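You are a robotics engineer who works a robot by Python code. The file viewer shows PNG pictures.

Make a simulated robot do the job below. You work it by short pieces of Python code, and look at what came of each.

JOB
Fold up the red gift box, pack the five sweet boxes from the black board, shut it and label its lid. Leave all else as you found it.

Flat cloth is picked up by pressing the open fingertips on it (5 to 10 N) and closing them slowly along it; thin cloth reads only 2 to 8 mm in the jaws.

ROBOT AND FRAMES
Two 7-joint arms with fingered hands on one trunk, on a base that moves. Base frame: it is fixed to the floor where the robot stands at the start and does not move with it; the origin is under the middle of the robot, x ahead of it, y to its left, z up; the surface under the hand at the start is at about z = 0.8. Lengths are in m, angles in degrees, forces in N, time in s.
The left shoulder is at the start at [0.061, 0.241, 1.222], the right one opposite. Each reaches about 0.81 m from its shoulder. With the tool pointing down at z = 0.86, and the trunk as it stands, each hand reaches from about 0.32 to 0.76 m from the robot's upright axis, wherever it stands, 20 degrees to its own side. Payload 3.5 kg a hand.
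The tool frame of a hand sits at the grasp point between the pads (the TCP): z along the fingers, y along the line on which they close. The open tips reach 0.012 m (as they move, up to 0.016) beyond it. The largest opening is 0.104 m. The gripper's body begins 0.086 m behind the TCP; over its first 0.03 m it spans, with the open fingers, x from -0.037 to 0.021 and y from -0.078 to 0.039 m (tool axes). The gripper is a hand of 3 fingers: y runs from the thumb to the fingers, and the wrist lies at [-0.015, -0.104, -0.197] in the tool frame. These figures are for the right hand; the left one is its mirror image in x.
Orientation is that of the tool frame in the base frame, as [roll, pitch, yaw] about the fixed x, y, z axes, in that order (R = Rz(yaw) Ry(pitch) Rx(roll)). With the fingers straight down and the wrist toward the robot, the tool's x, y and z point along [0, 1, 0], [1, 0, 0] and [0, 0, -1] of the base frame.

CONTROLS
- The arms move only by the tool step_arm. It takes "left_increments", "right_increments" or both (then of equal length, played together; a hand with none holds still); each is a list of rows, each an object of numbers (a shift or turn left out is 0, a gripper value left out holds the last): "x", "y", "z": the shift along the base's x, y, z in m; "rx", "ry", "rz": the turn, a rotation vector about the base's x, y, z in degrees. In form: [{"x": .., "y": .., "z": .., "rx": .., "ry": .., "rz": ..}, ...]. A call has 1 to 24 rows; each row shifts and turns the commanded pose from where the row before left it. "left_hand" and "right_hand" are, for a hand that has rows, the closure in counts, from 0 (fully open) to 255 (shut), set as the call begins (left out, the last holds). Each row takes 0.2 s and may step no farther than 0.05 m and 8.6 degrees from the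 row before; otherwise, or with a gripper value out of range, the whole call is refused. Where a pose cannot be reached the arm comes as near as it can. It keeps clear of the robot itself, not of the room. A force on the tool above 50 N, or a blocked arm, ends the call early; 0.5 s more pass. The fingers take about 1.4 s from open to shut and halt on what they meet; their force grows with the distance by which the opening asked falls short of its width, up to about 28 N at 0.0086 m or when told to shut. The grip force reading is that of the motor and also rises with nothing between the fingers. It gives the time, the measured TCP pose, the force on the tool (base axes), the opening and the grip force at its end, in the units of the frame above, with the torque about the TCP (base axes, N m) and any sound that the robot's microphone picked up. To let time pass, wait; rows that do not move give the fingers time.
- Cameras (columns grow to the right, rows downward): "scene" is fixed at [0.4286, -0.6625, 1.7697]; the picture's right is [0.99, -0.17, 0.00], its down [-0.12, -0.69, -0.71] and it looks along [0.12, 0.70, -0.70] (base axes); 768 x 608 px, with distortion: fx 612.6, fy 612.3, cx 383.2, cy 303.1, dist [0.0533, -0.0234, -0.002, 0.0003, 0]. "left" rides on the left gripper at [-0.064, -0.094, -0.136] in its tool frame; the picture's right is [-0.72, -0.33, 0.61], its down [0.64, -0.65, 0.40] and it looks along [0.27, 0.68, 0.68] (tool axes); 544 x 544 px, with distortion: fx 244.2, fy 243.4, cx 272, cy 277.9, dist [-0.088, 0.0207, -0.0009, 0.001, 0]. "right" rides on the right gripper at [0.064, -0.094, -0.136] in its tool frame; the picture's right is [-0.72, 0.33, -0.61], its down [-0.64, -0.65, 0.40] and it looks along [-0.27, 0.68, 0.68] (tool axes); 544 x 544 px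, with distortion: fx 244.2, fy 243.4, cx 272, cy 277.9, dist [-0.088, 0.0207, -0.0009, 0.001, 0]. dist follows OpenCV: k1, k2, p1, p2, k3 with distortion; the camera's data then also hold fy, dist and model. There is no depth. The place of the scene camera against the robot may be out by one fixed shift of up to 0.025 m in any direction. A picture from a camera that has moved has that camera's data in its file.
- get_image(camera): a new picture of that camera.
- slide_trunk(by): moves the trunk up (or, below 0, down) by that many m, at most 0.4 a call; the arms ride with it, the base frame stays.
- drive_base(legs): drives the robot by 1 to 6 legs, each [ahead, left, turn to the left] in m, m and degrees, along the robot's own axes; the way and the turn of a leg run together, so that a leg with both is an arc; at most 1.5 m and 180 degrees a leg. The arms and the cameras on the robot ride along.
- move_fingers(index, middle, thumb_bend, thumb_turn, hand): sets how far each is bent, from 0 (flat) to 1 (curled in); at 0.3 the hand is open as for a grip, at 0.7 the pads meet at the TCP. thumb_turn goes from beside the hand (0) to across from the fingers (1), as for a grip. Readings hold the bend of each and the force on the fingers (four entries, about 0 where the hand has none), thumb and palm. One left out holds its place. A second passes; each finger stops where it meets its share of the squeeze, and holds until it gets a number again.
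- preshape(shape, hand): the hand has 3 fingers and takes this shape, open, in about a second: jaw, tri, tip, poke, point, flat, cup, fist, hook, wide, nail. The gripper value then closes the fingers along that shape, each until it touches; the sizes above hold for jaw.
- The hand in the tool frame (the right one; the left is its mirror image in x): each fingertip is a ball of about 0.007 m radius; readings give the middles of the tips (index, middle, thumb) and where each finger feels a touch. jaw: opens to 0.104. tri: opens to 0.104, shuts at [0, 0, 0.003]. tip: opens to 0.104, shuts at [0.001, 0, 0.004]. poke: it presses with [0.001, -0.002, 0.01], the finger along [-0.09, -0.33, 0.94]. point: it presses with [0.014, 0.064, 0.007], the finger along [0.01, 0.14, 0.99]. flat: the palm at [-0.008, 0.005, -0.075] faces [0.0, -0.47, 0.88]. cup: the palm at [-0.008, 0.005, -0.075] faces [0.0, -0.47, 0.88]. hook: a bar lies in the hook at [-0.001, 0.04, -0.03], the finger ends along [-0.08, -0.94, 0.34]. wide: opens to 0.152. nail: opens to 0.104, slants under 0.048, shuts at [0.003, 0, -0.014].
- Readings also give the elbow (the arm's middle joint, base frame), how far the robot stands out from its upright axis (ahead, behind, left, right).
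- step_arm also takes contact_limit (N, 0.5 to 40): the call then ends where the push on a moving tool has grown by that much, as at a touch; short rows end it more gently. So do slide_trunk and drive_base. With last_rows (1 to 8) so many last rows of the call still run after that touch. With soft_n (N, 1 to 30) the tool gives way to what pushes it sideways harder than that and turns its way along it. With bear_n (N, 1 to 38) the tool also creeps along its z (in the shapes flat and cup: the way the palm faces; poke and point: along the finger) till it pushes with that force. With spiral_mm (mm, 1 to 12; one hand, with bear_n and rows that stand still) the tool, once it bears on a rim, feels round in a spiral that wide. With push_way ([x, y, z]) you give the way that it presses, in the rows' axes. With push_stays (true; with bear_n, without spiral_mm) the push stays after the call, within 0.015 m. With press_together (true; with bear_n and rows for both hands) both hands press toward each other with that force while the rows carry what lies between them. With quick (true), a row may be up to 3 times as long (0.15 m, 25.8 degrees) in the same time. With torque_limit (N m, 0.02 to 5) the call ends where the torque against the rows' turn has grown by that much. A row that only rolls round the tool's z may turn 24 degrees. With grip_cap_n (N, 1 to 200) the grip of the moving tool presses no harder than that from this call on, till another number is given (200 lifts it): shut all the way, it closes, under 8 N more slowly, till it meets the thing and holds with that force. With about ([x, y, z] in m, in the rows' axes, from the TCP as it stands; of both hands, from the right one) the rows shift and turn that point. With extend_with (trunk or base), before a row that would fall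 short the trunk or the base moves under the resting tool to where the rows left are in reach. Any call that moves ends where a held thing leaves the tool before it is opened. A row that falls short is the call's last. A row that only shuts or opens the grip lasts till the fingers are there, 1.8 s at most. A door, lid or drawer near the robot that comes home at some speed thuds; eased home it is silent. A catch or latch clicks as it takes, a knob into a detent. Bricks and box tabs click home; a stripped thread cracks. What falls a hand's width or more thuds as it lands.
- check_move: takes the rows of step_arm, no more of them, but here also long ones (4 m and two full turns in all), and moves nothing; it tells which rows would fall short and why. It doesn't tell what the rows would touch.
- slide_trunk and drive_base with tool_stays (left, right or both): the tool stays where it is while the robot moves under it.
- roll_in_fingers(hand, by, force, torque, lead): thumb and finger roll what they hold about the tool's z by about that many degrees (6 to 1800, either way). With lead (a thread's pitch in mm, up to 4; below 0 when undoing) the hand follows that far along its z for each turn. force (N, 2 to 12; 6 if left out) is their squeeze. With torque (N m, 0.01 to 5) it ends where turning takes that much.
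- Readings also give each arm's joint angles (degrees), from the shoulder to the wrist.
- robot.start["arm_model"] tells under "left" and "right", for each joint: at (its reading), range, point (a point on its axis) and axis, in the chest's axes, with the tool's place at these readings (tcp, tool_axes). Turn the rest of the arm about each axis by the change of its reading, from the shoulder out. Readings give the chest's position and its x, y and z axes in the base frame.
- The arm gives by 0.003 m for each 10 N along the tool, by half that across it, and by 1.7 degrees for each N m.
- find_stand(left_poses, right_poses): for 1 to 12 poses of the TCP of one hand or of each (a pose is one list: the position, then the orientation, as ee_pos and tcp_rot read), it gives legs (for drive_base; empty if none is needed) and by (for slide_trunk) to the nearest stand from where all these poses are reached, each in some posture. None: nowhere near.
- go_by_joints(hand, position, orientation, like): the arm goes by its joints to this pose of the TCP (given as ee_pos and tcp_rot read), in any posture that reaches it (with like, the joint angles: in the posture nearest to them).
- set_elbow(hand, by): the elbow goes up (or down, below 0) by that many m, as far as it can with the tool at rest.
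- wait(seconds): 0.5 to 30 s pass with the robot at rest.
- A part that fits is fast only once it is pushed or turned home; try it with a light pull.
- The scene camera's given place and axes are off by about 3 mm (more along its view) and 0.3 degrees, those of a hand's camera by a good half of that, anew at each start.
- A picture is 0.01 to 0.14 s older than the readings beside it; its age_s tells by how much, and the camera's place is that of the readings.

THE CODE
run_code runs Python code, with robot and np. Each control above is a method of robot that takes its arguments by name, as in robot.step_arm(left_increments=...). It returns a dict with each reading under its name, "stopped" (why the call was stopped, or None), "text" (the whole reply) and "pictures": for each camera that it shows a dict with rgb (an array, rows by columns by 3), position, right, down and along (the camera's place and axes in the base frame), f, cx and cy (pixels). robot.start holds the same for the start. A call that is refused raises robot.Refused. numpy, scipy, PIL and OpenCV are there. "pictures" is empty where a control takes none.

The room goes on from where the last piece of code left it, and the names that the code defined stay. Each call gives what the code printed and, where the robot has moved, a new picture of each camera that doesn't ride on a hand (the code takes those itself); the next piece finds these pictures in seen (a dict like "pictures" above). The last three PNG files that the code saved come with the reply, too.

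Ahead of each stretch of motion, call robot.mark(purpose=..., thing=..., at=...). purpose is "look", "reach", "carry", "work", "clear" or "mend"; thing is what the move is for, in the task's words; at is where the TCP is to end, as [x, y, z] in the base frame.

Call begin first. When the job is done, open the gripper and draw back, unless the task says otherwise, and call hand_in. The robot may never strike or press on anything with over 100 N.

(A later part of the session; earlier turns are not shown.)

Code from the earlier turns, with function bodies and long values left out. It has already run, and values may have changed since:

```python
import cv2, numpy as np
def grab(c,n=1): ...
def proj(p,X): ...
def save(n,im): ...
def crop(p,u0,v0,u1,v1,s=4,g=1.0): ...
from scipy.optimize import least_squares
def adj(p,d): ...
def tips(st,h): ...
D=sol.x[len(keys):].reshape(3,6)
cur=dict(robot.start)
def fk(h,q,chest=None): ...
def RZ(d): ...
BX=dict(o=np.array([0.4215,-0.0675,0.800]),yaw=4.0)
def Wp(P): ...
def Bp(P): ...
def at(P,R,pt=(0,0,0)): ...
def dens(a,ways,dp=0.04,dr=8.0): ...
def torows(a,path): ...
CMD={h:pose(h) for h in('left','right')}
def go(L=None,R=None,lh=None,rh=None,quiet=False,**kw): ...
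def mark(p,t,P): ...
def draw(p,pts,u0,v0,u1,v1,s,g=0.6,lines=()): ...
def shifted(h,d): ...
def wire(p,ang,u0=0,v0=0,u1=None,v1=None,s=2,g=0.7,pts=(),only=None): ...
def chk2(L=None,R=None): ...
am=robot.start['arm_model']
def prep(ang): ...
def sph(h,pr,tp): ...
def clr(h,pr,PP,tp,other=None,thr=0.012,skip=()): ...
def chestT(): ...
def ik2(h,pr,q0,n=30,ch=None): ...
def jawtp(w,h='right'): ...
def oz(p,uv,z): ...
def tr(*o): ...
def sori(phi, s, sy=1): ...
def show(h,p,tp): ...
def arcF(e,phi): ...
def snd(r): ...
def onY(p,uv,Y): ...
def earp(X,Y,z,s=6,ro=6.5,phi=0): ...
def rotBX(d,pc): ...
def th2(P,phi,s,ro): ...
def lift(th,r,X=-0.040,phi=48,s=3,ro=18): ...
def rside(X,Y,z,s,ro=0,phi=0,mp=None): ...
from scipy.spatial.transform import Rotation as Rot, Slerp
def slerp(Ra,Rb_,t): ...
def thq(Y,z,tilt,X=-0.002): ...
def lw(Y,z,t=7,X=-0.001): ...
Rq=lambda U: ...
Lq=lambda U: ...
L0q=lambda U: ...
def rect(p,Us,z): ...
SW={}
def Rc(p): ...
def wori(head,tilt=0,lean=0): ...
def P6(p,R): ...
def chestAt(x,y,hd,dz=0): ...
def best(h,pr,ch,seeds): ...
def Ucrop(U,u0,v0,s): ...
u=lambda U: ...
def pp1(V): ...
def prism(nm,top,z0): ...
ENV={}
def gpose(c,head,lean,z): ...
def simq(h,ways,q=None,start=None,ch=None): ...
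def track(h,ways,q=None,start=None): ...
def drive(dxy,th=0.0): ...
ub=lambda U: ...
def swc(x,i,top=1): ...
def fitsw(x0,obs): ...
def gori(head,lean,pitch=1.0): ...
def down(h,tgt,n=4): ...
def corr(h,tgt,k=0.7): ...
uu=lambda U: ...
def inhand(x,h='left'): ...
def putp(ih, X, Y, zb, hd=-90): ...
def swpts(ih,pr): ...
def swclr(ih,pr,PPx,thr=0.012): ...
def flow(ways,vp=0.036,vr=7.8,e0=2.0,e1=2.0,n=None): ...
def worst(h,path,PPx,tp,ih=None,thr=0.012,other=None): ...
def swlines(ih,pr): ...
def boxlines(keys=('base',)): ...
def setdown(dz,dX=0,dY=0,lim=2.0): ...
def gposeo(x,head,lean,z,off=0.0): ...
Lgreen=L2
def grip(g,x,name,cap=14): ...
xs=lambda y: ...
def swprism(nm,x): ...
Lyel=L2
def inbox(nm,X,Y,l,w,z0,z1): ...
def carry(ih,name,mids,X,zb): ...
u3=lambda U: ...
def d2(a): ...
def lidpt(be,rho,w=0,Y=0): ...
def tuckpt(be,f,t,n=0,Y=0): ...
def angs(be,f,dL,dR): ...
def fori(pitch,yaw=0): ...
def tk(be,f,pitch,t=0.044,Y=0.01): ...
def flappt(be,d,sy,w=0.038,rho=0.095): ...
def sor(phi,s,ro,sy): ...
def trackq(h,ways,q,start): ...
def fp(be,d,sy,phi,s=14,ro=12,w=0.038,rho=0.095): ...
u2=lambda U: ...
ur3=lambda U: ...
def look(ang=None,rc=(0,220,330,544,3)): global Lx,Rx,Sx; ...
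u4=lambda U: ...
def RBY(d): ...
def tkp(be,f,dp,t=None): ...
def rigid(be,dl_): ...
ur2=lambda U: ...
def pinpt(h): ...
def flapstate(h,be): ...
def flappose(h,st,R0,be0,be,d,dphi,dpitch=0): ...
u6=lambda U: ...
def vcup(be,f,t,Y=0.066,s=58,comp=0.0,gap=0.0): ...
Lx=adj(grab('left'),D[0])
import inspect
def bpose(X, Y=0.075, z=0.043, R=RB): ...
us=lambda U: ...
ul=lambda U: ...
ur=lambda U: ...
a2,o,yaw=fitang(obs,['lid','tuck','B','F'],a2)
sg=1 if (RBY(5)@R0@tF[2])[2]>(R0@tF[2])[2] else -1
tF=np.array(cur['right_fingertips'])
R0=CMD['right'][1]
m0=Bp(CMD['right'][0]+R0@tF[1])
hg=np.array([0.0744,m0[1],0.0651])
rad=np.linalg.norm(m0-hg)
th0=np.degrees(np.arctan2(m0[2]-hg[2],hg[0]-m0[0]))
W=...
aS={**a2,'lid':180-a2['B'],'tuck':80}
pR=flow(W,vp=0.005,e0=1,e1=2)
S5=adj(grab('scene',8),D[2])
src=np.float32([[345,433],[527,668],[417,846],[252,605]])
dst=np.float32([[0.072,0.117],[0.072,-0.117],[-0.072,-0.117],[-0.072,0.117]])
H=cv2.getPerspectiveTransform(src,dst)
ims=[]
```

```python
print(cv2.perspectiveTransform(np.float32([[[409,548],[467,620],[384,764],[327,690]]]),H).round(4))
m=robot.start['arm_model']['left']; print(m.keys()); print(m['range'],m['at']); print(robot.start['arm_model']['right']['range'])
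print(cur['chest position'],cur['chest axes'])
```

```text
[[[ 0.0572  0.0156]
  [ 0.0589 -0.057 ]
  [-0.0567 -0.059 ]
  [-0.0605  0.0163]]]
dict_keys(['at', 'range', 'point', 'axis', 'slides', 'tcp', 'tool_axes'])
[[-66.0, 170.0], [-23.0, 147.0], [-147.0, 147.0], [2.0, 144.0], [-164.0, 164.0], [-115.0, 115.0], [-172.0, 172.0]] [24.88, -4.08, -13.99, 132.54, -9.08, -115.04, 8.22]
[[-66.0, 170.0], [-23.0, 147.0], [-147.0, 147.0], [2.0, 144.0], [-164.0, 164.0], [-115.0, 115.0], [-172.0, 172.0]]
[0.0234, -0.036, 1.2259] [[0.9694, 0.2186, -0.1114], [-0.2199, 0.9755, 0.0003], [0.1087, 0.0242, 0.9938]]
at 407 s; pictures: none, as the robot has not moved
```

```python
def pori(psi,s,up=True):
    c,sn=np.cos(np.radians(s)),np.sin(np.radians(s))
    z=np.array([c,0,-sn]); y=np.array([sn,0,c])*(-1 if up else 1); x=np.cross(y,z)
    return RZ(psi)@np.column_stack([x,y,z])
c0,Rch=chestT(); x0,y0,h0=cur['robot x, y, heading']
def chest_at(x,y,h,dz=0): return (np.array([x,y,dz])+RZ(h-h0)@(c0-[x0,y0,0]),RZ(h-h0)@Rch)
rg=np.array(am['left']['range']); rng=np.random.default_rng(0)
def sols(h,pr,ch=None,n=40):
    out=[]
    for i in range(n):
        q,e,el,wr=ik2(h,pr,rng.uniform(rg[:,0],rg[:,1]),60,ch)
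        if e<1e-3: out.append((np.minimum(q-rg[:,0],rg[:,1]-q).min(),q,el))
    out.sort(key=lambda t:-t[0]); keep=[]
    for o_ in out:
        key=(o_[1][5]>0,o_[1][6]>0,o_[1][4]>0)
        if key not in [k for k,_ in keep]: keep.append((key,o_))
    return [o_ for _,o_ in keep]
LF=np.array([0.5565,0.518,0.8835]); ua=np.array([np.cos(np.radians(94)),np.sin(np.radians(94)),0])
for nm,ch in [('here',None),('turned',chest_at(-0.02,0.05,30))]:
  for up,s in [(True,10),(False,30)]:
    for psi in (50,70,94):
        pk=(LF+0.012*ua,pori(psi,s,up))
        print(nm,up,psi,'PICK',[(int(m_),q.round(0).astype(int).tolist(),el.round(2).tolist()) for m_,q,el in sols('left',pk,ch,20)][:3])
for up,s in [(True,20),(False,35)]:
    for psi in (50,70,94):
        pl=(Wp([-0.04,-0.02,0.095]),pori(psi-94+BX['yaw'],s,up))
        print(up,psi,'PLACE',[(int(m_),q.round(0).astype(int).tolist(),el.round(2).tolist()) for m_,q,el in sols('left',pl,None,20)][:3])
```

```text
here True 50 PICK [(48, [52, 26, -36, 57, 6, -63, -122], [0.18, 0.36, 1.05]), (18, [49, -3, 25, 57, 146, 55, 23], [0.21, 0.25, 1.02]), (3, [56, -12, 48, 57, -49, -47, -169], [0.23, 0.21, 1.04])]
here True 70 PICK [(22, [79, 15, -106, 24, 54, -57, -90], [0.25, 0.31, 1.13]), (16, [82, -6, 120, 24, 20, 38, 72], [0.27, 0.26, 1.13]), (15, [78, -8, 99, 24, -135, -41, -114], [0.27, 0.25, 1.12])]
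here True 94 PICK []
here False 50 PICK [(45, [43, 24, -45, 48, 110, 56, -59], [0.15, 0.35, 1.01]), (45, [42, 23, -40, 48, -74, -54, 120], [0.15, 0.34, 1.0]), (14, [43, -9, 44, 48, -2, 26, -28], [0.19, 0.22, 0.99])]
here False 70 PICK []
here False 94 PICK []
turned True 50 PICK []
turned True 70 PICK []
turned True 94 PICK []
turned False 50 PICK []
turned False 70 PICK []
turned False 94 PICK []
True 50 PLACE [(25, [94, 8, -121, 115, 36, -62, -83], [0.28, 0.29, 1.2]), (20, [98, 6, -125, 115, -144, 59, 102], [0.28, 0.28, 1.21]), (2, [1, -21, -32, 115, -17, -87, 169], [0.02, 0.08, 0.95])]
True 70 PLACE [(18, [54, 7, -85, 109, 17, -96, -102], [0.21, 0.26, 1.02]), (16, [28, -1, -61, 109, -6, -99, -132], [0.12, 0.2, 0.95]), (15, [75, 6, -103, 109, -149, 87, 98], [0.26, 0.27, 1.11])]
True 94 PLACE [(12, [66, -5, -95, 96, 29, -103, -71], [0.25, 0.21, 1.07]), (7, [61, -4, -91, 96, -157, 105, 104], [0.24, 0.21, 1.05]), (6, [35, -10, -67, 96, -10, -109, -106], [0.15, 0.16, 0.97])]
False 50 PLACE [(34, [1, 12, -43, 108, 111, 13, -107], [-0.03, 0.24, 0.92]), (26, [-6, 3, -34, 108, -14, -4, 9], [-0.05, 0.19, 0.92]), (25, [-7, 2, -33, 108, 5, -4, -11], [-0.05, 0.19, 0.92])]
False 70 PLACE [(36, [36, 16, -92, 103, 116, 78, -86], [0.12, 0.29, 0.96]), (29, [44, 15, -101, 103, -58, -86, 98], [0.15, 0.29, 0.98])]
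False 94 PLACE [(16, [11, -7, -66, 87, -90, -77, 86], [0.04, 0.15, 0.93]), (11, [35, -2, -93, 87, 117, 103, -88], [0.14, 0.2, 0.96])]
at 407 s; pictures: none, as the robot has not moved
```

```python
PSI=66; SS=8
uw=np.array([np.cos(np.radians(4)),np.sin(np.radians(4)),0])
Rk=pori(PSI,SS); tS=jawtp(0.0,'left'); tO=jawtp(0.03,'left')
pin=LF+0.0115*ua-0.008*uw           # thumb contact on the label
PK0=(pin-Rk@[0,0,0.003],Rk); PRE=(PK0[0]-0.04*ua-0.012*uw+[0,0,0.004],Rk)
for t in tS: 
    w=PK0[0]+Rk@t-LF; print('along',round(w@ua,4),'across',round(w@uw,4),'z',round(w[2],4))
q0=np.array(cur['left_joint angles'])
for qg in ([75,12,-100,30,-130,57,88],[70,18,-85,35,-145,57,75]):
    q1,e,el,wr=ik2('left',PRE,qg,80); print(q1.round(0),e,el.round(2))
    q2,e,el,wr=ik2('left',PK0,q1,80); print(q2.round(0),e,el.round(2))
q1,e,el,wr=ik2('left',PRE,[75,12,-100,30,-130,57,88],80)
for t in np.linspace(0,1,11):
    p,R,_,_=fk('left',q0+(q1-q0)*t); print(round(t,1),p.round(3),'z',R[:,2].round(2),'y',R[:,1].round(2))
print(np.degrees(Rot.from_matrix(Rk@CMD['left'][1].T).magnitude()))
```

```text
along 0.0143 across -0.0133 z -0.0071
along 0.0063 across 0.0017 z -0.0071
along 0.0125 across -0.0075 z 0.0077
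[  81.   26. -105.   55. -139.   68.  105.] 3.159737725071432e-05 [0.23 0.37 1.14]
[  79.   24. -104.   44. -137.   61.   98.] 0.0001902430131479606 [0.23 0.36 1.13]
[  72.   27.  -85.   55. -152.   73.   98.] 7.345935868343549e-06 [0.22 0.37 1.11]
[  72.   25.  -84.   44. -150.   65.   92.] 0.00017609490156114018 [0.22 0.36 1.11]
0.0 [0.446 0.145 0.847] z [-0.17 -0.85 -0.5 ] y [ 0.98 -0.2  -0.  ]
0.1 [0.433 0.151 0.818] z [-0.25 -0.69 -0.68] y [ 0.93 -0.37  0.04]
0.2 [0.424 0.167 0.791] z [-0.28 -0.49 -0.83] y [ 0.84 -0.54  0.03]
0.3 [0.42  0.194 0.768] z [-0.28 -0.25 -0.93] y [ 0.72 -0.69 -0.03]
0.4 [0.422 0.229 0.752] z [-0.24  0.   -0.97] y [ 0.58 -0.8  -0.15]
0.5 [0.43  0.272 0.745] z [-0.16  0.25 -0.95] y [ 0.44 -0.85 -0.3 ]
0.6 [0.444 0.318 0.749] z [-0.06  0.47 -0.88] y [ 0.3  -0.83 -0.47]
0.7 [0.463 0.366 0.765] z [ 0.05  0.66 -0.75] y [ 0.17 -0.74 -0.65]
0.8 [0.486 0.412 0.794] z [ 0.18  0.8  -0.57] y [ 0.06 -0.59 -0.81]
0.9 [0.511 0.452 0.835] z [ 0.3   0.88 -0.36] y [-0.01 -0.38 -0.93]
1.0 [0.537 0.485 0.888] z [ 0.4   0.9  -0.14] y [-0.06 -0.13 -0.99]
162.45284647522016
at 407 s; pictures: none, as the robot has not moved
```

```python
oriq=lambda t:fk('left',q0+(q1-q0)*t)[1]
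WL=[CMD['left'],(np.array([0.440,0.185,0.872]),oriq(0.07)),(np.array([0.445,0.25,0.895]),oriq(0.3)),(np.array([0.465,0.34,0.895]),oriq(0.55)),(np.array([0.505,0.43,0.89]),oriq(0.8)),PRE]
pAll=flow(WL,vp=0.035,vr=8.0,e0=3,e1=3); print(len(pAll))
PP={**prep(aS),**ENV}
for i,p in enumerate(pAll):
    o=clr('left',p,PP,jawtp(0.098 if i<8 else 0.03,'left'),None,0.02)
    if o: print(i,p[0].round(3),o)
RP=sori(-40,80,-1); tP=jawtp(0.0)
RW=at([0.0,-0.115,0.145],RP)
WR=[CMD['right'],shifted('right',[-0.002,-0.004,0.035]),at([-0.05,-0.02,0.14],sori(-18,68,-1)),RW]
pR=flow(WR,vp=0.022,vr=6,e0=3,e1=3); print(len(pR))
print(chk2(pAll[:24],pR))
simq('left',WL[1:]); simq('right',WR[1:]+[at([0.04,-0.02,0.075],RP),at([-0.04,-0.02,0.075],RP)])
RL=pori(PSI-94+BX['yaw'],SS); RL=RBY(-sg*12)@RL; print(RZ(-BX['yaw'])@RL)
PL=at([-0.038,-0.025,0.092],RL)
print(clr('right',at([0.04,-0.02,0.078],RP),{},tP,sph('left',PL,tS),0.08),clr('right',RW,{},tP,sph('left',PL,tS),0.08))
print(clr('left',PL,prep(aS),tS,None,0.02))
```

```text
24
0 [0.444 0.151 0.851] {'idxP-B': 16, 'idx-B': 8, 'mid-B': 14, 'thb-BeL': 11, 'thb-FeL': 11, 'idxP-lid': 16, 'idx-lid': 10, 'idxP-dL': 19, 'idx-dL': 19, 'thb-dL': 15, 'thb-oL': 8, 'thb-sL': 17, 'thb-iL': 15}
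1 [0.442 0.165 0.86 ] {'idx-B': 9, 'mid-B': 16, 'idx-lid': 9, 'mid-lid': 20}
2 [0.44  0.185 0.872] {'idx-B': 15, 'mid-B': 20, 'idx-lid': 15, 'mid-lid': 20}
15
every row is in reach
left fingertips at the last pose, as now bent (base frame): [[0.53, 0.483, 0.83], [0.545, 0.477, 0.829], [0.541, 0.494, 0.946]]
right fingertips at the last pose, as now bent (base frame): [[0.497, -0.035, 0.943], [0.513, -0.034, 0.942], [0.47, -0.123, 0.945]]
[0.058 0.134 0.072] q [ 57.  43. -73.  74. -48.  44. 156.] err 0.0 elbowB [-0.12  0.48  0.28]
[0.089 0.191 0.095] q [ 74.  43. -80.  73. -66.  59. 146.] err 0.0 elbowB [-0.09  0.47  0.33]
[0.144 0.265 0.095] q [ 84.  39. -90.  69. -86.  69. 127.] err 0.0 elbowB [-0.07  0.45  0.37]
[0.217 0.331 0.09 ] q [  88.   32. -103.   64. -109.   68.  112.] err 0.0 elbowB [-0.06  0.41  0.38]
[0.269 0.368 0.087] q [  86.   24. -117.   55. -131.   65.  110.] err 0.0 elbowB [-0.05  0.38  0.36]
[-0.075  0.055  0.1  ] q [ 38.  33. -73. 129.  -2. -63.  89.] err 0.0 elbowB [-0.33 -0.3   0.2 ]
[-0.05 -0.02  0.14] q [ 66.  45. -76. 121.  53. -53.  55.] err 0.0 elbowB [-0.28 -0.37  0.31]
[ 0.    -0.115  0.145] q [ 76.  48. -78. 102.  85. -52.   1.] err 0.0 elbowB [-0.28 -0.38  0.35]
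[ 0.04  -0.02   0.075] q [ 71.  29. -83.  87.  74. -46.   8.] err 0.0 elbowB [-0.22 -0.31  0.31]
[-0.04  -0.02   0.075] q [ 68.  39. -85. 109.  60. -47.  24.] err 0.0 elbowB [-0.26 -0.35  0.3 ]
[[-0.45921248  0.08569103  0.88418377]
 [-0.88294759  0.06533781 -0.4649027 ]
 [-0.09760863 -0.99417706  0.04565675]]
{'idx-table': 68, 'mid-table': 65, 'thb-table': 67, 'idx-HAND': 60, 'mid-HAND': 70, 'thbP-HAND': 39, 'thb-HAND': 39} {}
{'idxP-F': -8, 'idx-F': 2, 'midP-F': -5, 'mid-F': -5, 'idxP-lid': -8, 'idx-lid': -8, 'midP-lid': 7, 'mid-lid': -6, 'idxP-tuck': -8, 'idx-tuck': -8, 'midP-tuck': -4, 'mid-tuck': -9}
at 409 s; pictures: scene
```

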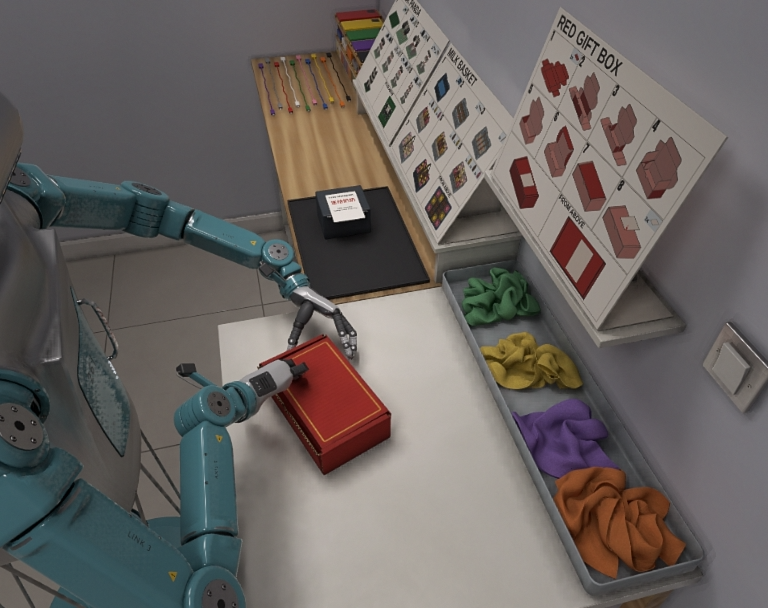

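```python
RP=sori(-28,76,-1); RW=at([0.0,-0.10,0.145],RP)
WR=[CMD['right'],shifted('right',[-0.002,-0.004,0.037]),at([-0.05,-0.015,0.138],sori(-12,66,-1)),RW]
pR=flow(WR,vp=0.018,vr=5,e0=3,e1=4)
PRE=(PK0[0]-0.048*ua-0.015*uw+[0,0,0.018],Rk)
WL=[CMD['left'],(np.array([0.440,0.185,0.872]),oriq(0.07)),(np.array([0.445,0.25,0.897]),oriq(0.3)),(np.array([0.465,0.335,0.90]),oriq(0.55)),(np.array([0.502,0.42,0.902]),oriq(0.8)),PRE]
pL=flow(WL,vp=0.035,vr=8.0,e0=3,e1=3); print(len(pL),len(pR))
print(worst('left',pL,PP,jawtp(0.098,'left'),thr=0.02)); print(worst('right',pR[3:],PP,tF,thr=0.02))
t=chk2(pL,pR); print(t)
if 'every row is in reach' in t and len(pL)<=24:
    mark('reach','label',PRE[0])
    r=go(L=pL,R=pR)
    look(aS,(0,100,400,544,2))
    save('l.png',draw(Lx,SW['label']['P'],0,0,544,544,2,0.8,[(SW['label']['P'][i],SW['label']['P'][(i+1)%4]) for i in range(4)]))
```

```text
24 16
{'idxP-B': (16, 0), 'idx-B': (8, 0), 'mid-B': (14, 0), 'thb-BeL': (11, 0), 'thb-FeL': (11, 0), 'idxP-lid': (16, 0), 'idx-lid': (9, 1), 'idxP-dL': (19, 0), 'idx-dL': (19, 0), 'thb-dL': (15, 0), 'thb-oL': (8, 0), 'thb-sL': (17, 0), 'thb-iL': (15, 0), 'mid-lid': (20, 1)}
{}
every row is in reach
left fingertips at the last pose, as now bent (base frame): [[0.527, 0.475, 0.844], [0.543, 0.469, 0.843], [0.539, 0.485, 0.96]]
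right fingertips at the last pose, as now bent (base frame): [[0.497, -0.024, 0.943], [0.513, -0.025, 0.942], [0.453, -0.103, 0.944]]
left joints allow a turn about the tool's z of: [30.0, -40.0] | right joints allow a turn about the tool's z of: [170.0, -160.0]
L B [0.2636 0.3625 0.0993] rot [-98.1, 0.0, -23.8] F [-0.3, -0.2, -0.2] w 0.0968 gf 0.1 ff [0.1, 0.0, 0.0, 0.1, 0.0, 0.0] q [  87   25 -115   59 -132   68  110]
   tipsB [[0.2556, 0.3637, 0.0411], [0.2669, 0.351, 0.0404], [0.2703, 0.3687, 0.1577]] bend [0.3, 0.3, 0.35, 0.97] cmd-meas [ 0.0004 -0.0007  0.0021]
R B [ 0.0008 -0.1006  0.146 ] rot [-179.4, -13.9, 141.8] F [-0.2, 0.1, 0.3] w 0.076 gf 0.1 ff [0.0, 0.0, 0.0, 0.0, 0.0, 0.0] q [ 71  48 -73 106  74 -53  21]
   tipsB [[0.0244, -0.0803, 0.143], [0.0378, -0.0911, 0.1402], [-0.0485, -0.1356, 0.1443]] bend [0.52, 0.47, 0.34, 1.0] cmd-meas [-0.001   0.0003 -0.001 ]
at 417 s; pictures: scene, s.png, r.png, l.png
```

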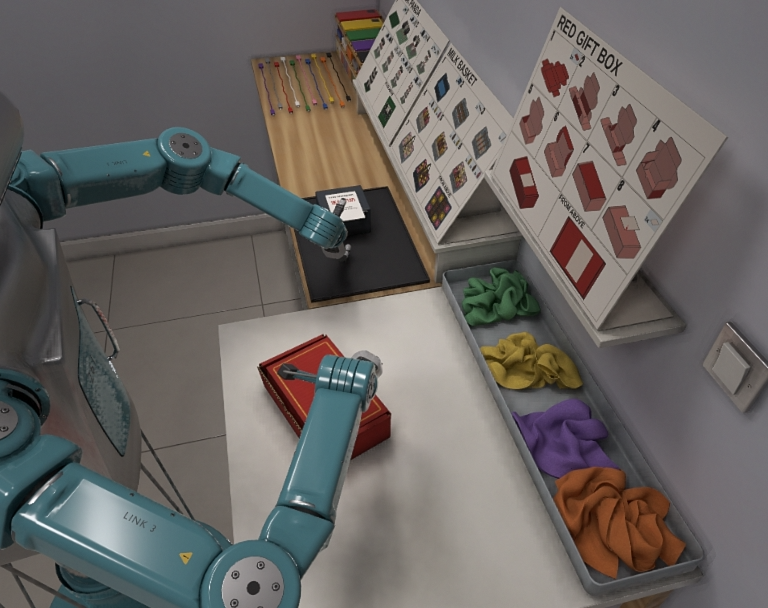

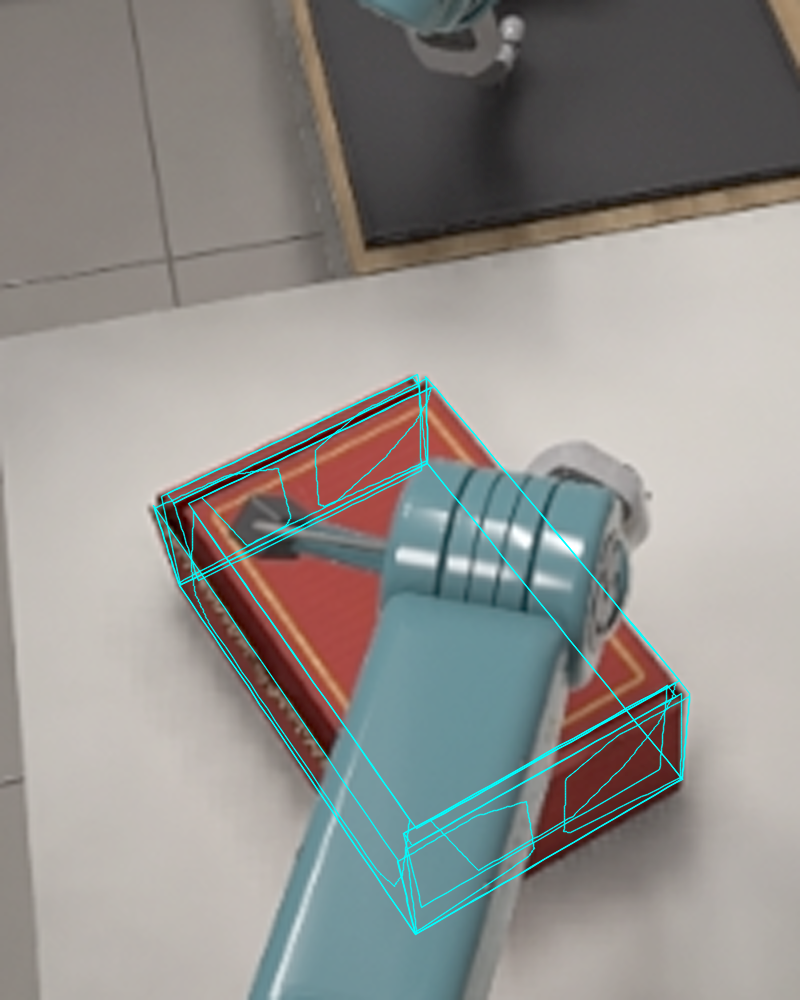

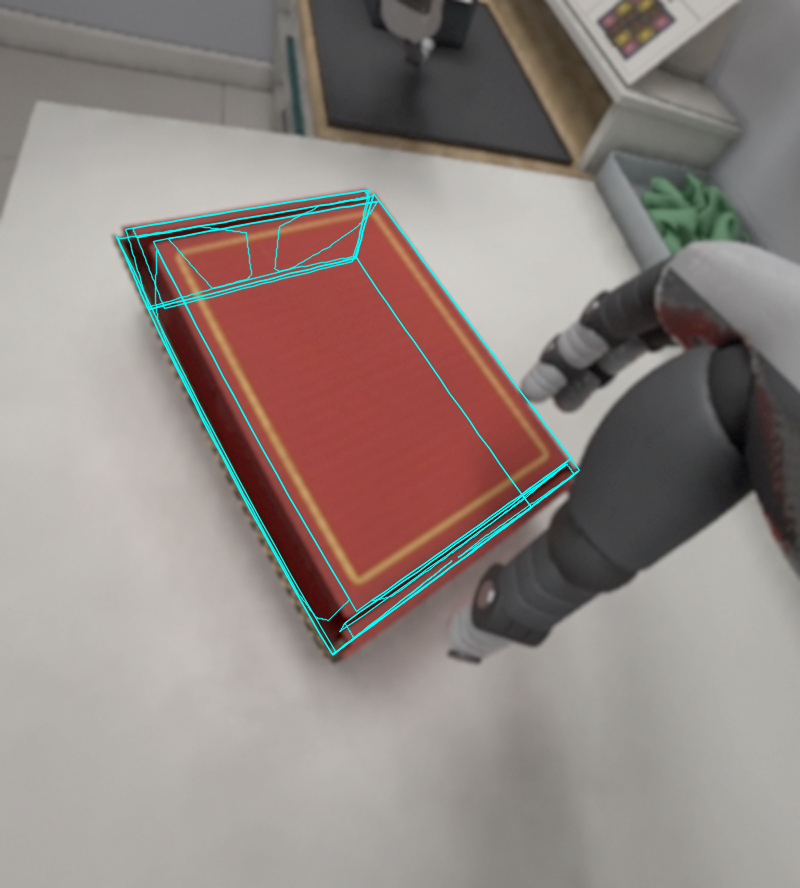

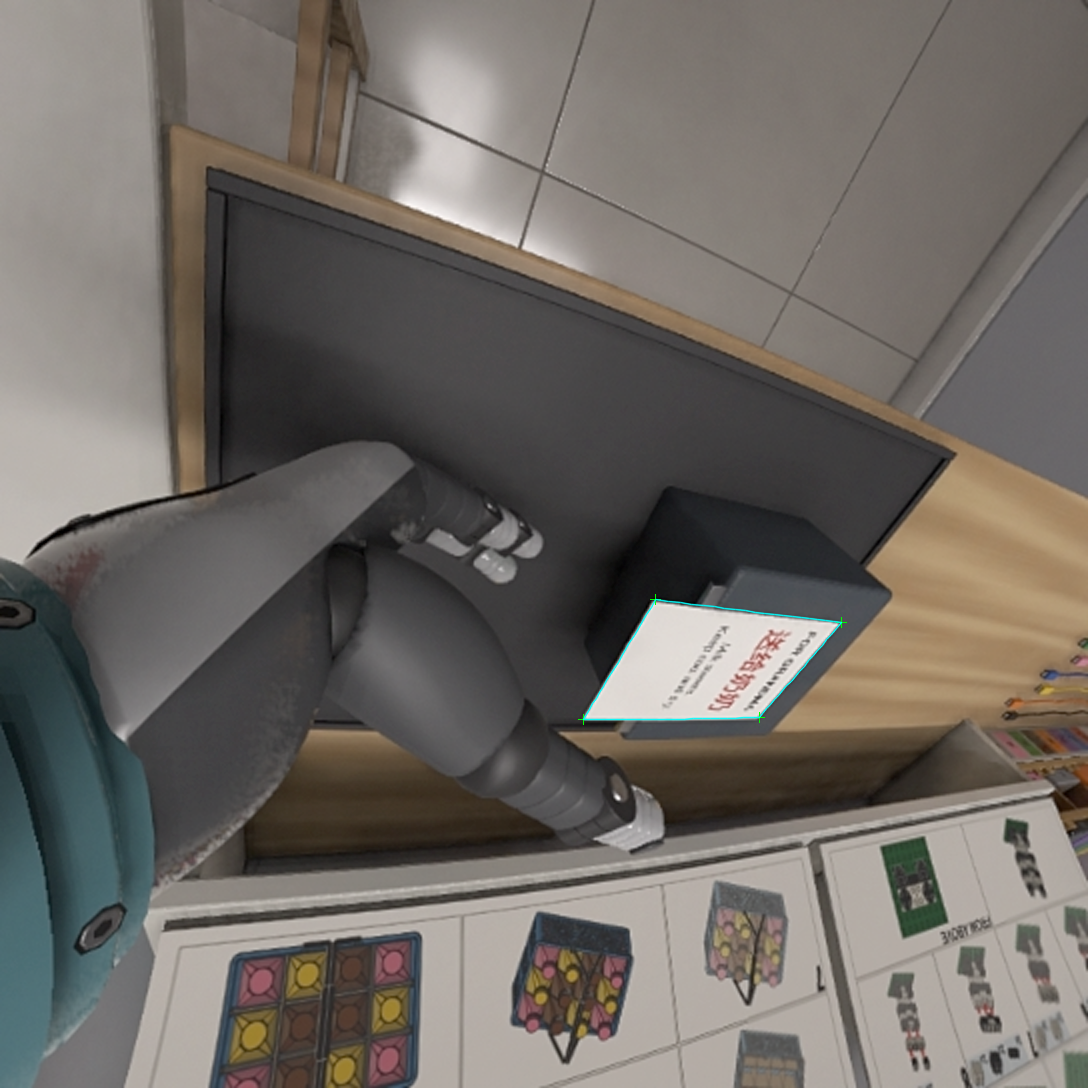

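```python
save('l.png',crop(Lx,280,270,440,385,7,0.6)); save('y.png',crop(Lyel,280,190,400,310,8,0.6)); save('g.png',crop(Lgreen,140,360,260,500,7,0.6))
```

```text
at 417 s; pictures: l.png, y.png, g.png
```

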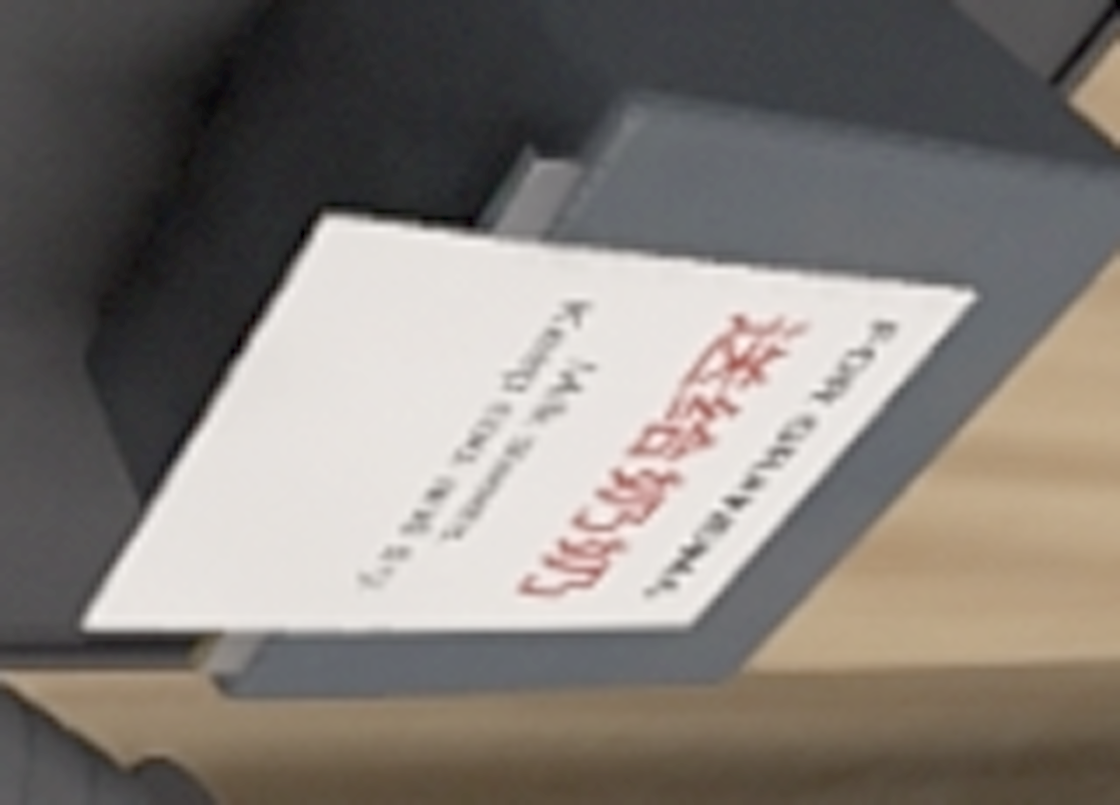

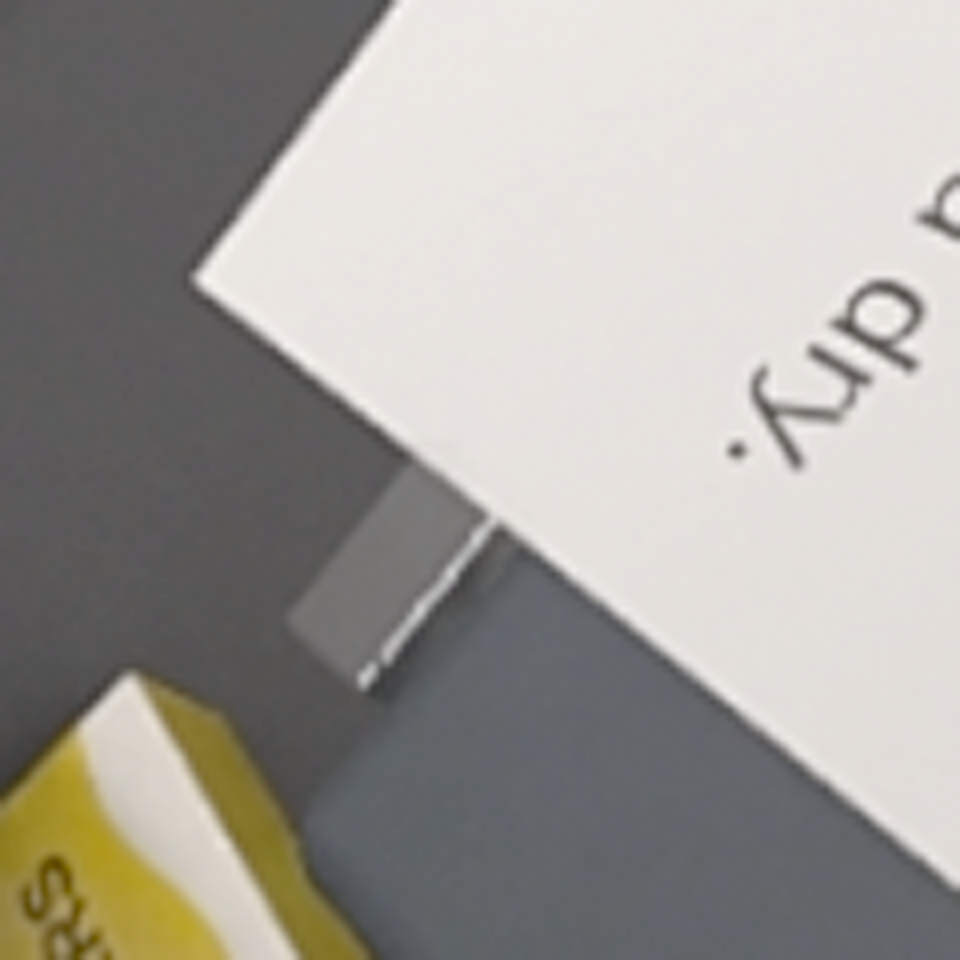

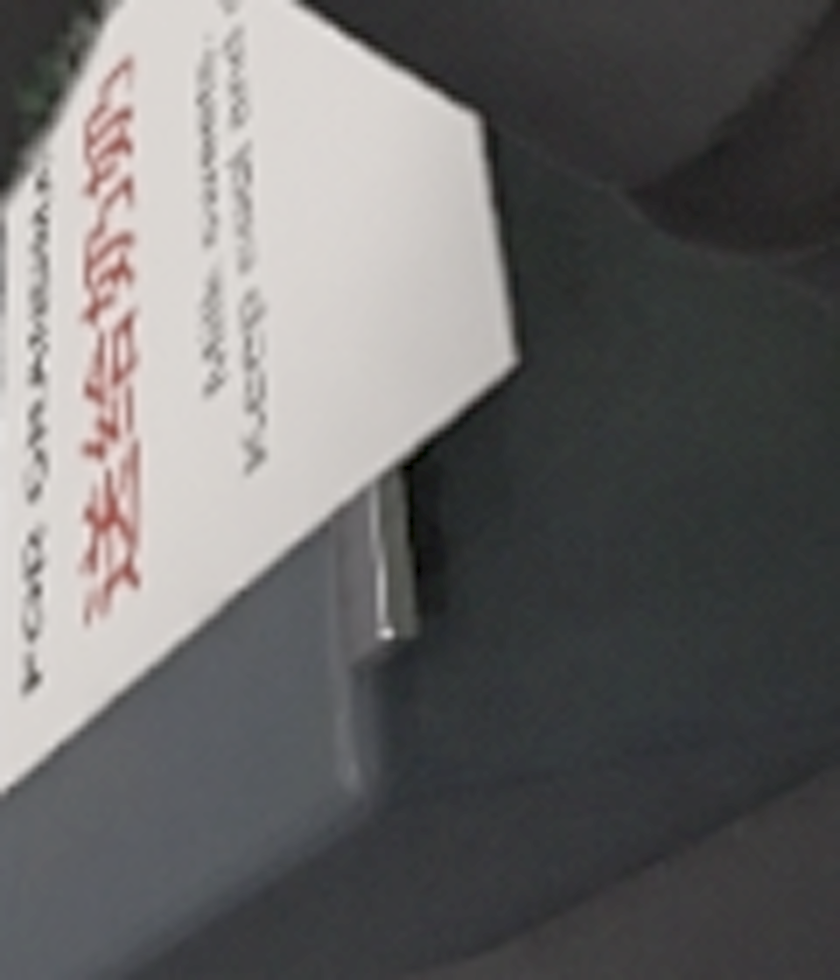

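```python
def lab(P): w=np.array(P)-LF; return np.array([w@ua,w@uw,w[2]]).round(4)
ul=lambda U:Ucrop(U,280,270,7); uy=lambda U:Ucrop(U,280,190,8); ug=lambda U:Ucrop(U,140,360,7)
for nm,p,uv in [('L near corner',Lx,ul((324,211))),('L far corner',Lx,ul((80,629))),('L top near',Lx,ul((979,293))),('L top far',Lx,ul((692,627))),('L bar',Lx,ul((532,155))),('L barx',Lx,ul((492,233))),('L barx2',Lx,ul((222,634))),('Y corner',Lyel,uy((191,277))),('Y bar',Lyel,uy((413,461))),('Y bar end',Lyel,uy((287,620))),('G corner',Lgreen,ug((519,362))),('G bar',Lgreen,ug((388,632)))]:
    print(nm,lab(oz(p,uv,0.8835)),lab(oz(p,uv,0.8815)))
print(lab(tr((Lx,ul((80,629))),(Lyel,uy((191,277))))),lab(tr((Lx,ul((324,211))),(Lgreen,ug((519,362))))))
```

```text
L near corner [-0.0013 -0.0381  0.    ] [ 0.0005 -0.0366 -0.002 ]
L far corner [-0.0002  0.0388  0.    ] [ 0.0016  0.0415 -0.002 ]
L top near [ 0.1155 -0.037   0.    ] [ 0.1192 -0.0355 -0.002 ]
L top far [0.1167 0.0399 0.    ] [ 0.1203  0.0426 -0.002 ]
L bar [ 0.0219 -0.0498  0.    ] [ 0.0241 -0.0485 -0.002 ]
L barx [ 0.0235 -0.0378  0.    ] [ 0.0257 -0.0363 -0.002 ]
L barx2 [0.0235 0.04   0.    ] [ 0.0257  0.0428 -0.002 ]
Y corner [0.0039 0.0405 0.    ] [ 0.0015  0.0406 -0.002 ]
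Y bar [0.0286 0.0408 0.    ] [ 0.0268  0.0409 -0.002 ]
Y bar end [0.0286 0.0518 0.    ] [ 0.0267  0.0521 -0.002 ]
G corner [ 0.0007 -0.0378  0.    ] [ 0.0039 -0.0365 -0.002 ]
G bar [ 0.0253 -0.0489  0.    ] [ 0.0291 -0.0479 -0.002 ]
[ 0.0014  0.0408 -0.0018] [-0.0031 -0.0395  0.0023]
at 417 s; pictures: none, as the robot has not moved
```

```python
PSI=72; Rk=pori(PSI,SS)
LF[2]=0.883
pin=LF+0.0125*ua-0.006*uw
PK0=(pin-Rk@[0,0,0.003]+[0,0,0.0015],Rk)
for t in tS: print(lab(PK0[0]+Rk@t))
W=[CMD['left'],(PK0[0]-0.026*ua-0.006*uw+[0,0,0.002],pori(70,SS)),PK0]
pL=flow(W,vp=0.012,vr=4,e0=2,e1=3); print(len(pL))
t=chk2(pL); print(t); simq('left',W[1:])
print(worst('left',pL,ENV,jawtp(0.018,'left'),thr=0.012))
if 'every row is in reach' in t:
    mark('reach','label',PK0[0])
    r=go(L=pL,lh=255*(1-0.018/0.152))
    print([lab(t) for t in tips(cur,'left')])
    Lx=adj(grab('left',2),D[0]); Pl=SW['label']['P']
    save('l.png',draw(Lx,Pl,200,200,500,450,4,0.8,[(Pl[i],Pl[(i+1)%4]) for i in range(4)]))
```

```text
[ 0.0148 -0.0116 -0.0056]
[ 0.0084  0.0042 -0.0056]
[ 0.0135 -0.0056  0.0092]
8
every row is in reach
left fingertips at the last pose, as now bent (base frame): [[0.541, 0.524, 0.827], [0.558, 0.52, 0.826], [0.552, 0.536, 0.943]]
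[0.282 0.379 0.086] q [  83.   20. -114.   43. -129.   64.  105.] err 0.0001 elbowB [-0.05  0.36  0.34]
[0.297 0.402 0.084] q [  80.   16. -112.   29. -125.   59.   97.] err 0.0002 elbowB [-0.06  0.33  0.33]
{'idx-label': (7, 4), 'mid-label': (7, 5), 'thb-label': (9, 5), 'idx-disp0': (11, 7)}
left joints allow a turn about the tool's z of: [0.0, -50.0]
L B [0.2976 0.4004 0.0844] rot [-98.3, 0.1, -18.2] F [-0.3, 1.4, -0.4] w 0.0179 gf 0.1 ff [0.0, 0.0, 0.1, 0.0, 0.1, 0.0] q [  80   15 -111   27 -125   59   96]
   tipsB [[0.2946, 0.4054, 0.0681], [0.3065, 0.3946, 0.0678], [0.3017, 0.4044, 0.0995]] bend [0.63, 0.63, 0.63, 1.0] cmd-meas [-0.0014  0.0007  0.    ]
[array([ 0.0126, -0.0104, -0.0144]), array([ 0.0066,  0.0046, -0.0147]), array([ 0.014 , -0.0034,  0.017 ])]
at 422 s; pictures: scene, l.png
```

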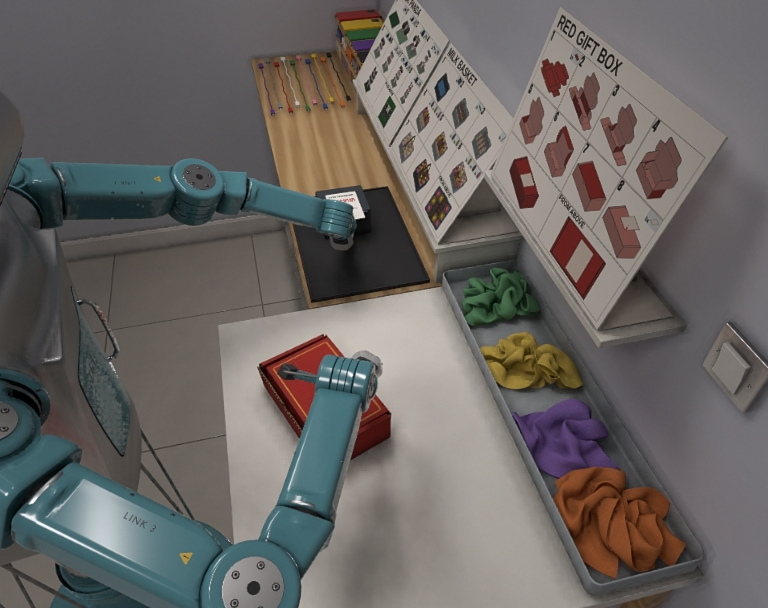

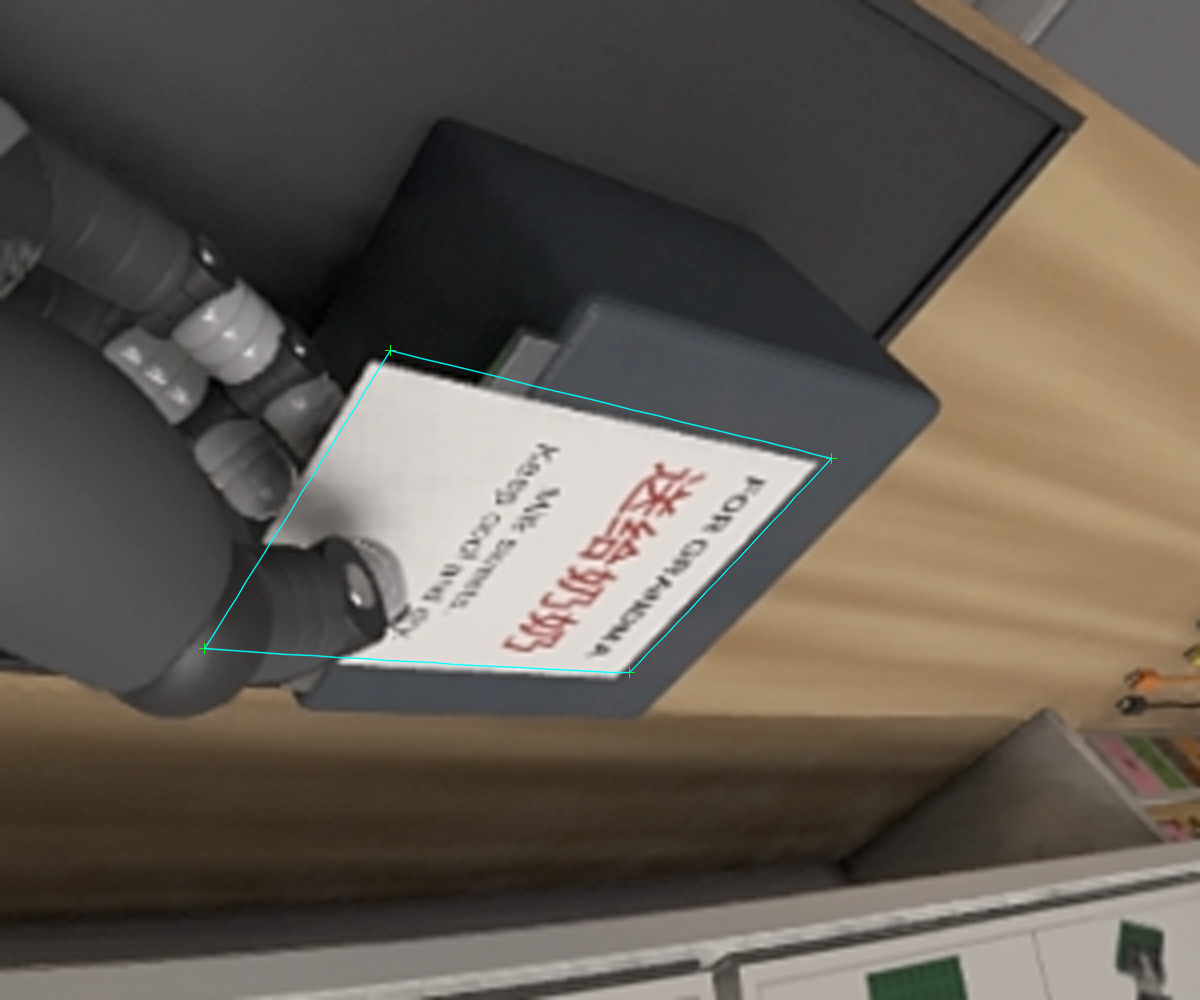

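```python
ul=lambda U:Ucrop(U,200,200,4)
LC=np.array([[0,-0.0385,0],[0,0.0385,0],[0.1163,0.0385,0],[0.1163,-0.0385,0]])  # along, across(right), up
def labpts(x):  # x: origin(3), rotvec(3) -> corners ; local axes: along, left, up
    R=Rot.from_rotvec(x[3:]).as_matrix(); return x[:3]+(LC*[1,-1,1])@R.T
ob=[(0,ul((371,361))),(2,ul((616,679))),(3,ul((817,463)))]
def f(x):
    P=labpts(np.r_[x[:3],0,0,x[3]]); return np.concatenate([proj(Lx,P[i])-uv for i,uv in ob])
s=least_squares(f,np.r_[LF,np.radians(94)]); print(lab(s.x[:3]),np.degrees(s.x[3]),s.fun.round(2))
for z in (0.879,0.881,0.883): print(z,[lab(oz(Lx,uv,z)) for i,uv in ob])
```

```text
[-0.0016  0.0031 -0.0002] 93.94422108832951 [-0.01  0.14 -0.37 -0.3   0.35  0.06]
0.879 [array([ 0.0011, -0.0331, -0.004 ]), array([ 0.1223,  0.0472, -0.004 ]), array([ 0.1209, -0.0328, -0.004 ])]
0.881 [array([-0.0003, -0.0344, -0.002 ]), array([ 0.1188,  0.0446, -0.002 ]), array([ 0.1174, -0.0341, -0.002 ])]
0.883 [array([-0.0017, -0.0356,  0.    ]), array([0.1153, 0.0419, 0.    ]), array([ 0.1139, -0.0354,  0.    ])]
at 422 s; pictures: none, as the robot has not moved
```

```python
p=(CMD['left'][0]+[0,0,-0.0008],CMD['left'][1])
mark('reach','label',p[0])
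r=go(L=[p,p,p],lh=255,grip_cap_n=16)
print([lab(t) for t in tips(cur,'left')],cur['left_touch'],cur['left_wrist_torque'])
Lx=adj(grab('left',2),D[0]); Pl=labpts(np.r_[s.x[:3],0,0,s.x[3]])
save('l.png',draw(Lx,Pl,200,200,500,450,4,0.8,[(Pl[i],Pl[(i+1)%4]) for i in range(4)]))
```

```text
left joints allow a turn about the tool's z of: [0.0, -40.0]
L B [0.298  0.4018 0.0838] rot [-98.3, 0.1, -18.2] F [1.1, 0.9, 0.1] w 0.0 gf 16.5 ff [8.8, 4.5, 0.1, 0.0, 13.9, 0.0] q [  80   16 -111   28 -126   59   97]
   tipsB [[0.2978, 0.4073, 0.0804], [0.3078, 0.3976, 0.0806], [0.3008, 0.4045, 0.0907]] bend [0.71, 0.71, 0.7, 1.0] cmd-meas [-0.0012 -0.0007 -0.0002]
[array([ 0.0155, -0.008 , -0.0021]), array([ 0.0098,  0.0047, -0.0019]), array([ 0.0138, -0.0042,  0.0082])] [[-0.0055, -0.001, 0.0032], [0.0096, -0.0018, 0.0025], [-0.0003, -0.0013, 0.0031]] [0.02, 0.02, 0.0]
at 423 s; pictures: scene, l.png
```

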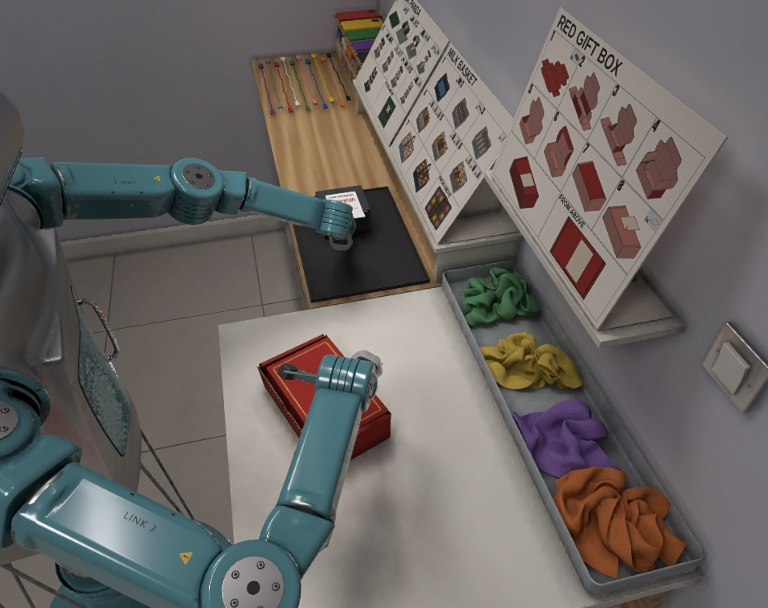

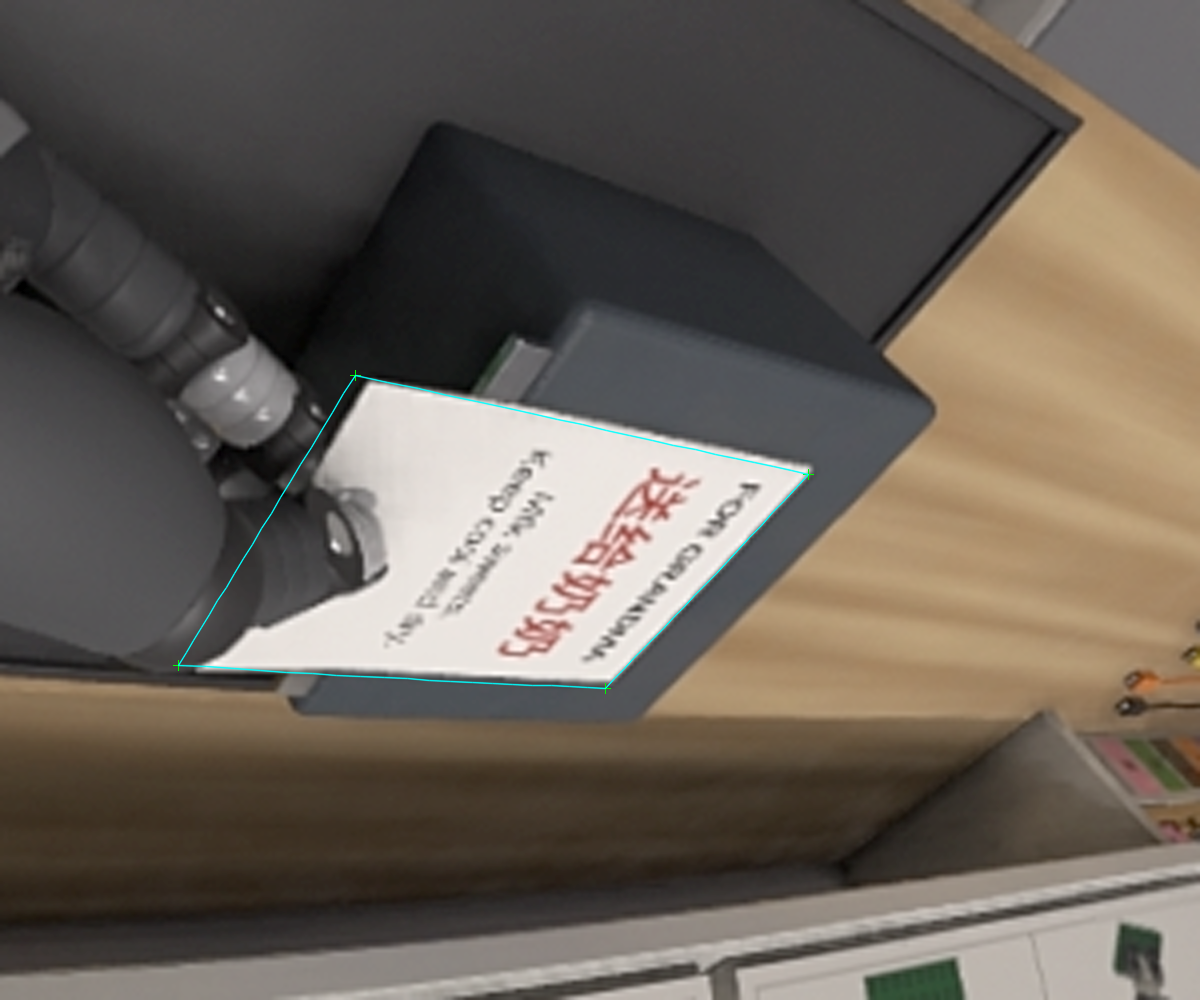

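```python
c=CMD['left']
W=[c,(c[0]-0.006*ua+[0,0,0.014],c[1]),(c[0]-0.022*ua+[0,0,0.036],c[1])]
pL=flow(W,vp=0.005,e0=1,e1=1); print(len(pL))
mark('work','label, peeled off the dispenser',W[-1][0])
r=go(L=pL,contact_limit=6)
print([lab(t) for t in tips(cur,'left')],cur['left_touch'],cur['left_wrist_torque'])
Lx=adj(grab('left',2),D[0]); Sx=adj(grab('scene',3),D[2]); Rx=adj(grab('right',2),D[1])
save('l.png',crop(Lx,200,200,500,450,4,0.8)); save('s.png',crop(Sx,290,150,400,260,8,0.8)); save('r.png',crop(Rx,150,50,290,150,7,0.7))
```

```text
10
left joints allow a turn about the tool's z of: [10.0, -50.0]
L B [0.2889 0.3811 0.1194] rot [-98.2, 0.1, -18.1] F [-0.9, 0.1, -0.7] w 0.0 gf 16.4 ff [9.5, 5.0, 0.0, 0.1, 14.3, 0.0] q [  86   20 -112   43 -127   67  102]
   tipsB [[0.2866, 0.3877, 0.1156], [0.2986, 0.377, 0.1163], [0.2916, 0.3838, 0.1263]] bend [0.71, 0.71, 0.7, 1.0] cmd-meas [ 0.0003 -0.      0.0002]
[array([-0.0068, -0.0118,  0.0331]), array([-0.0127,  0.0032,  0.0338]), array([-0.0087, -0.0057,  0.0438])] [[-0.0063, -0.0003, 0.0029], [0.0097, -0.0017, 0.0033], [0.001, -0.0025, 0.0026]] [0.02, -0.02, 0.0]
at 425 s; pictures: scene, l.png, s.png, r.png
```

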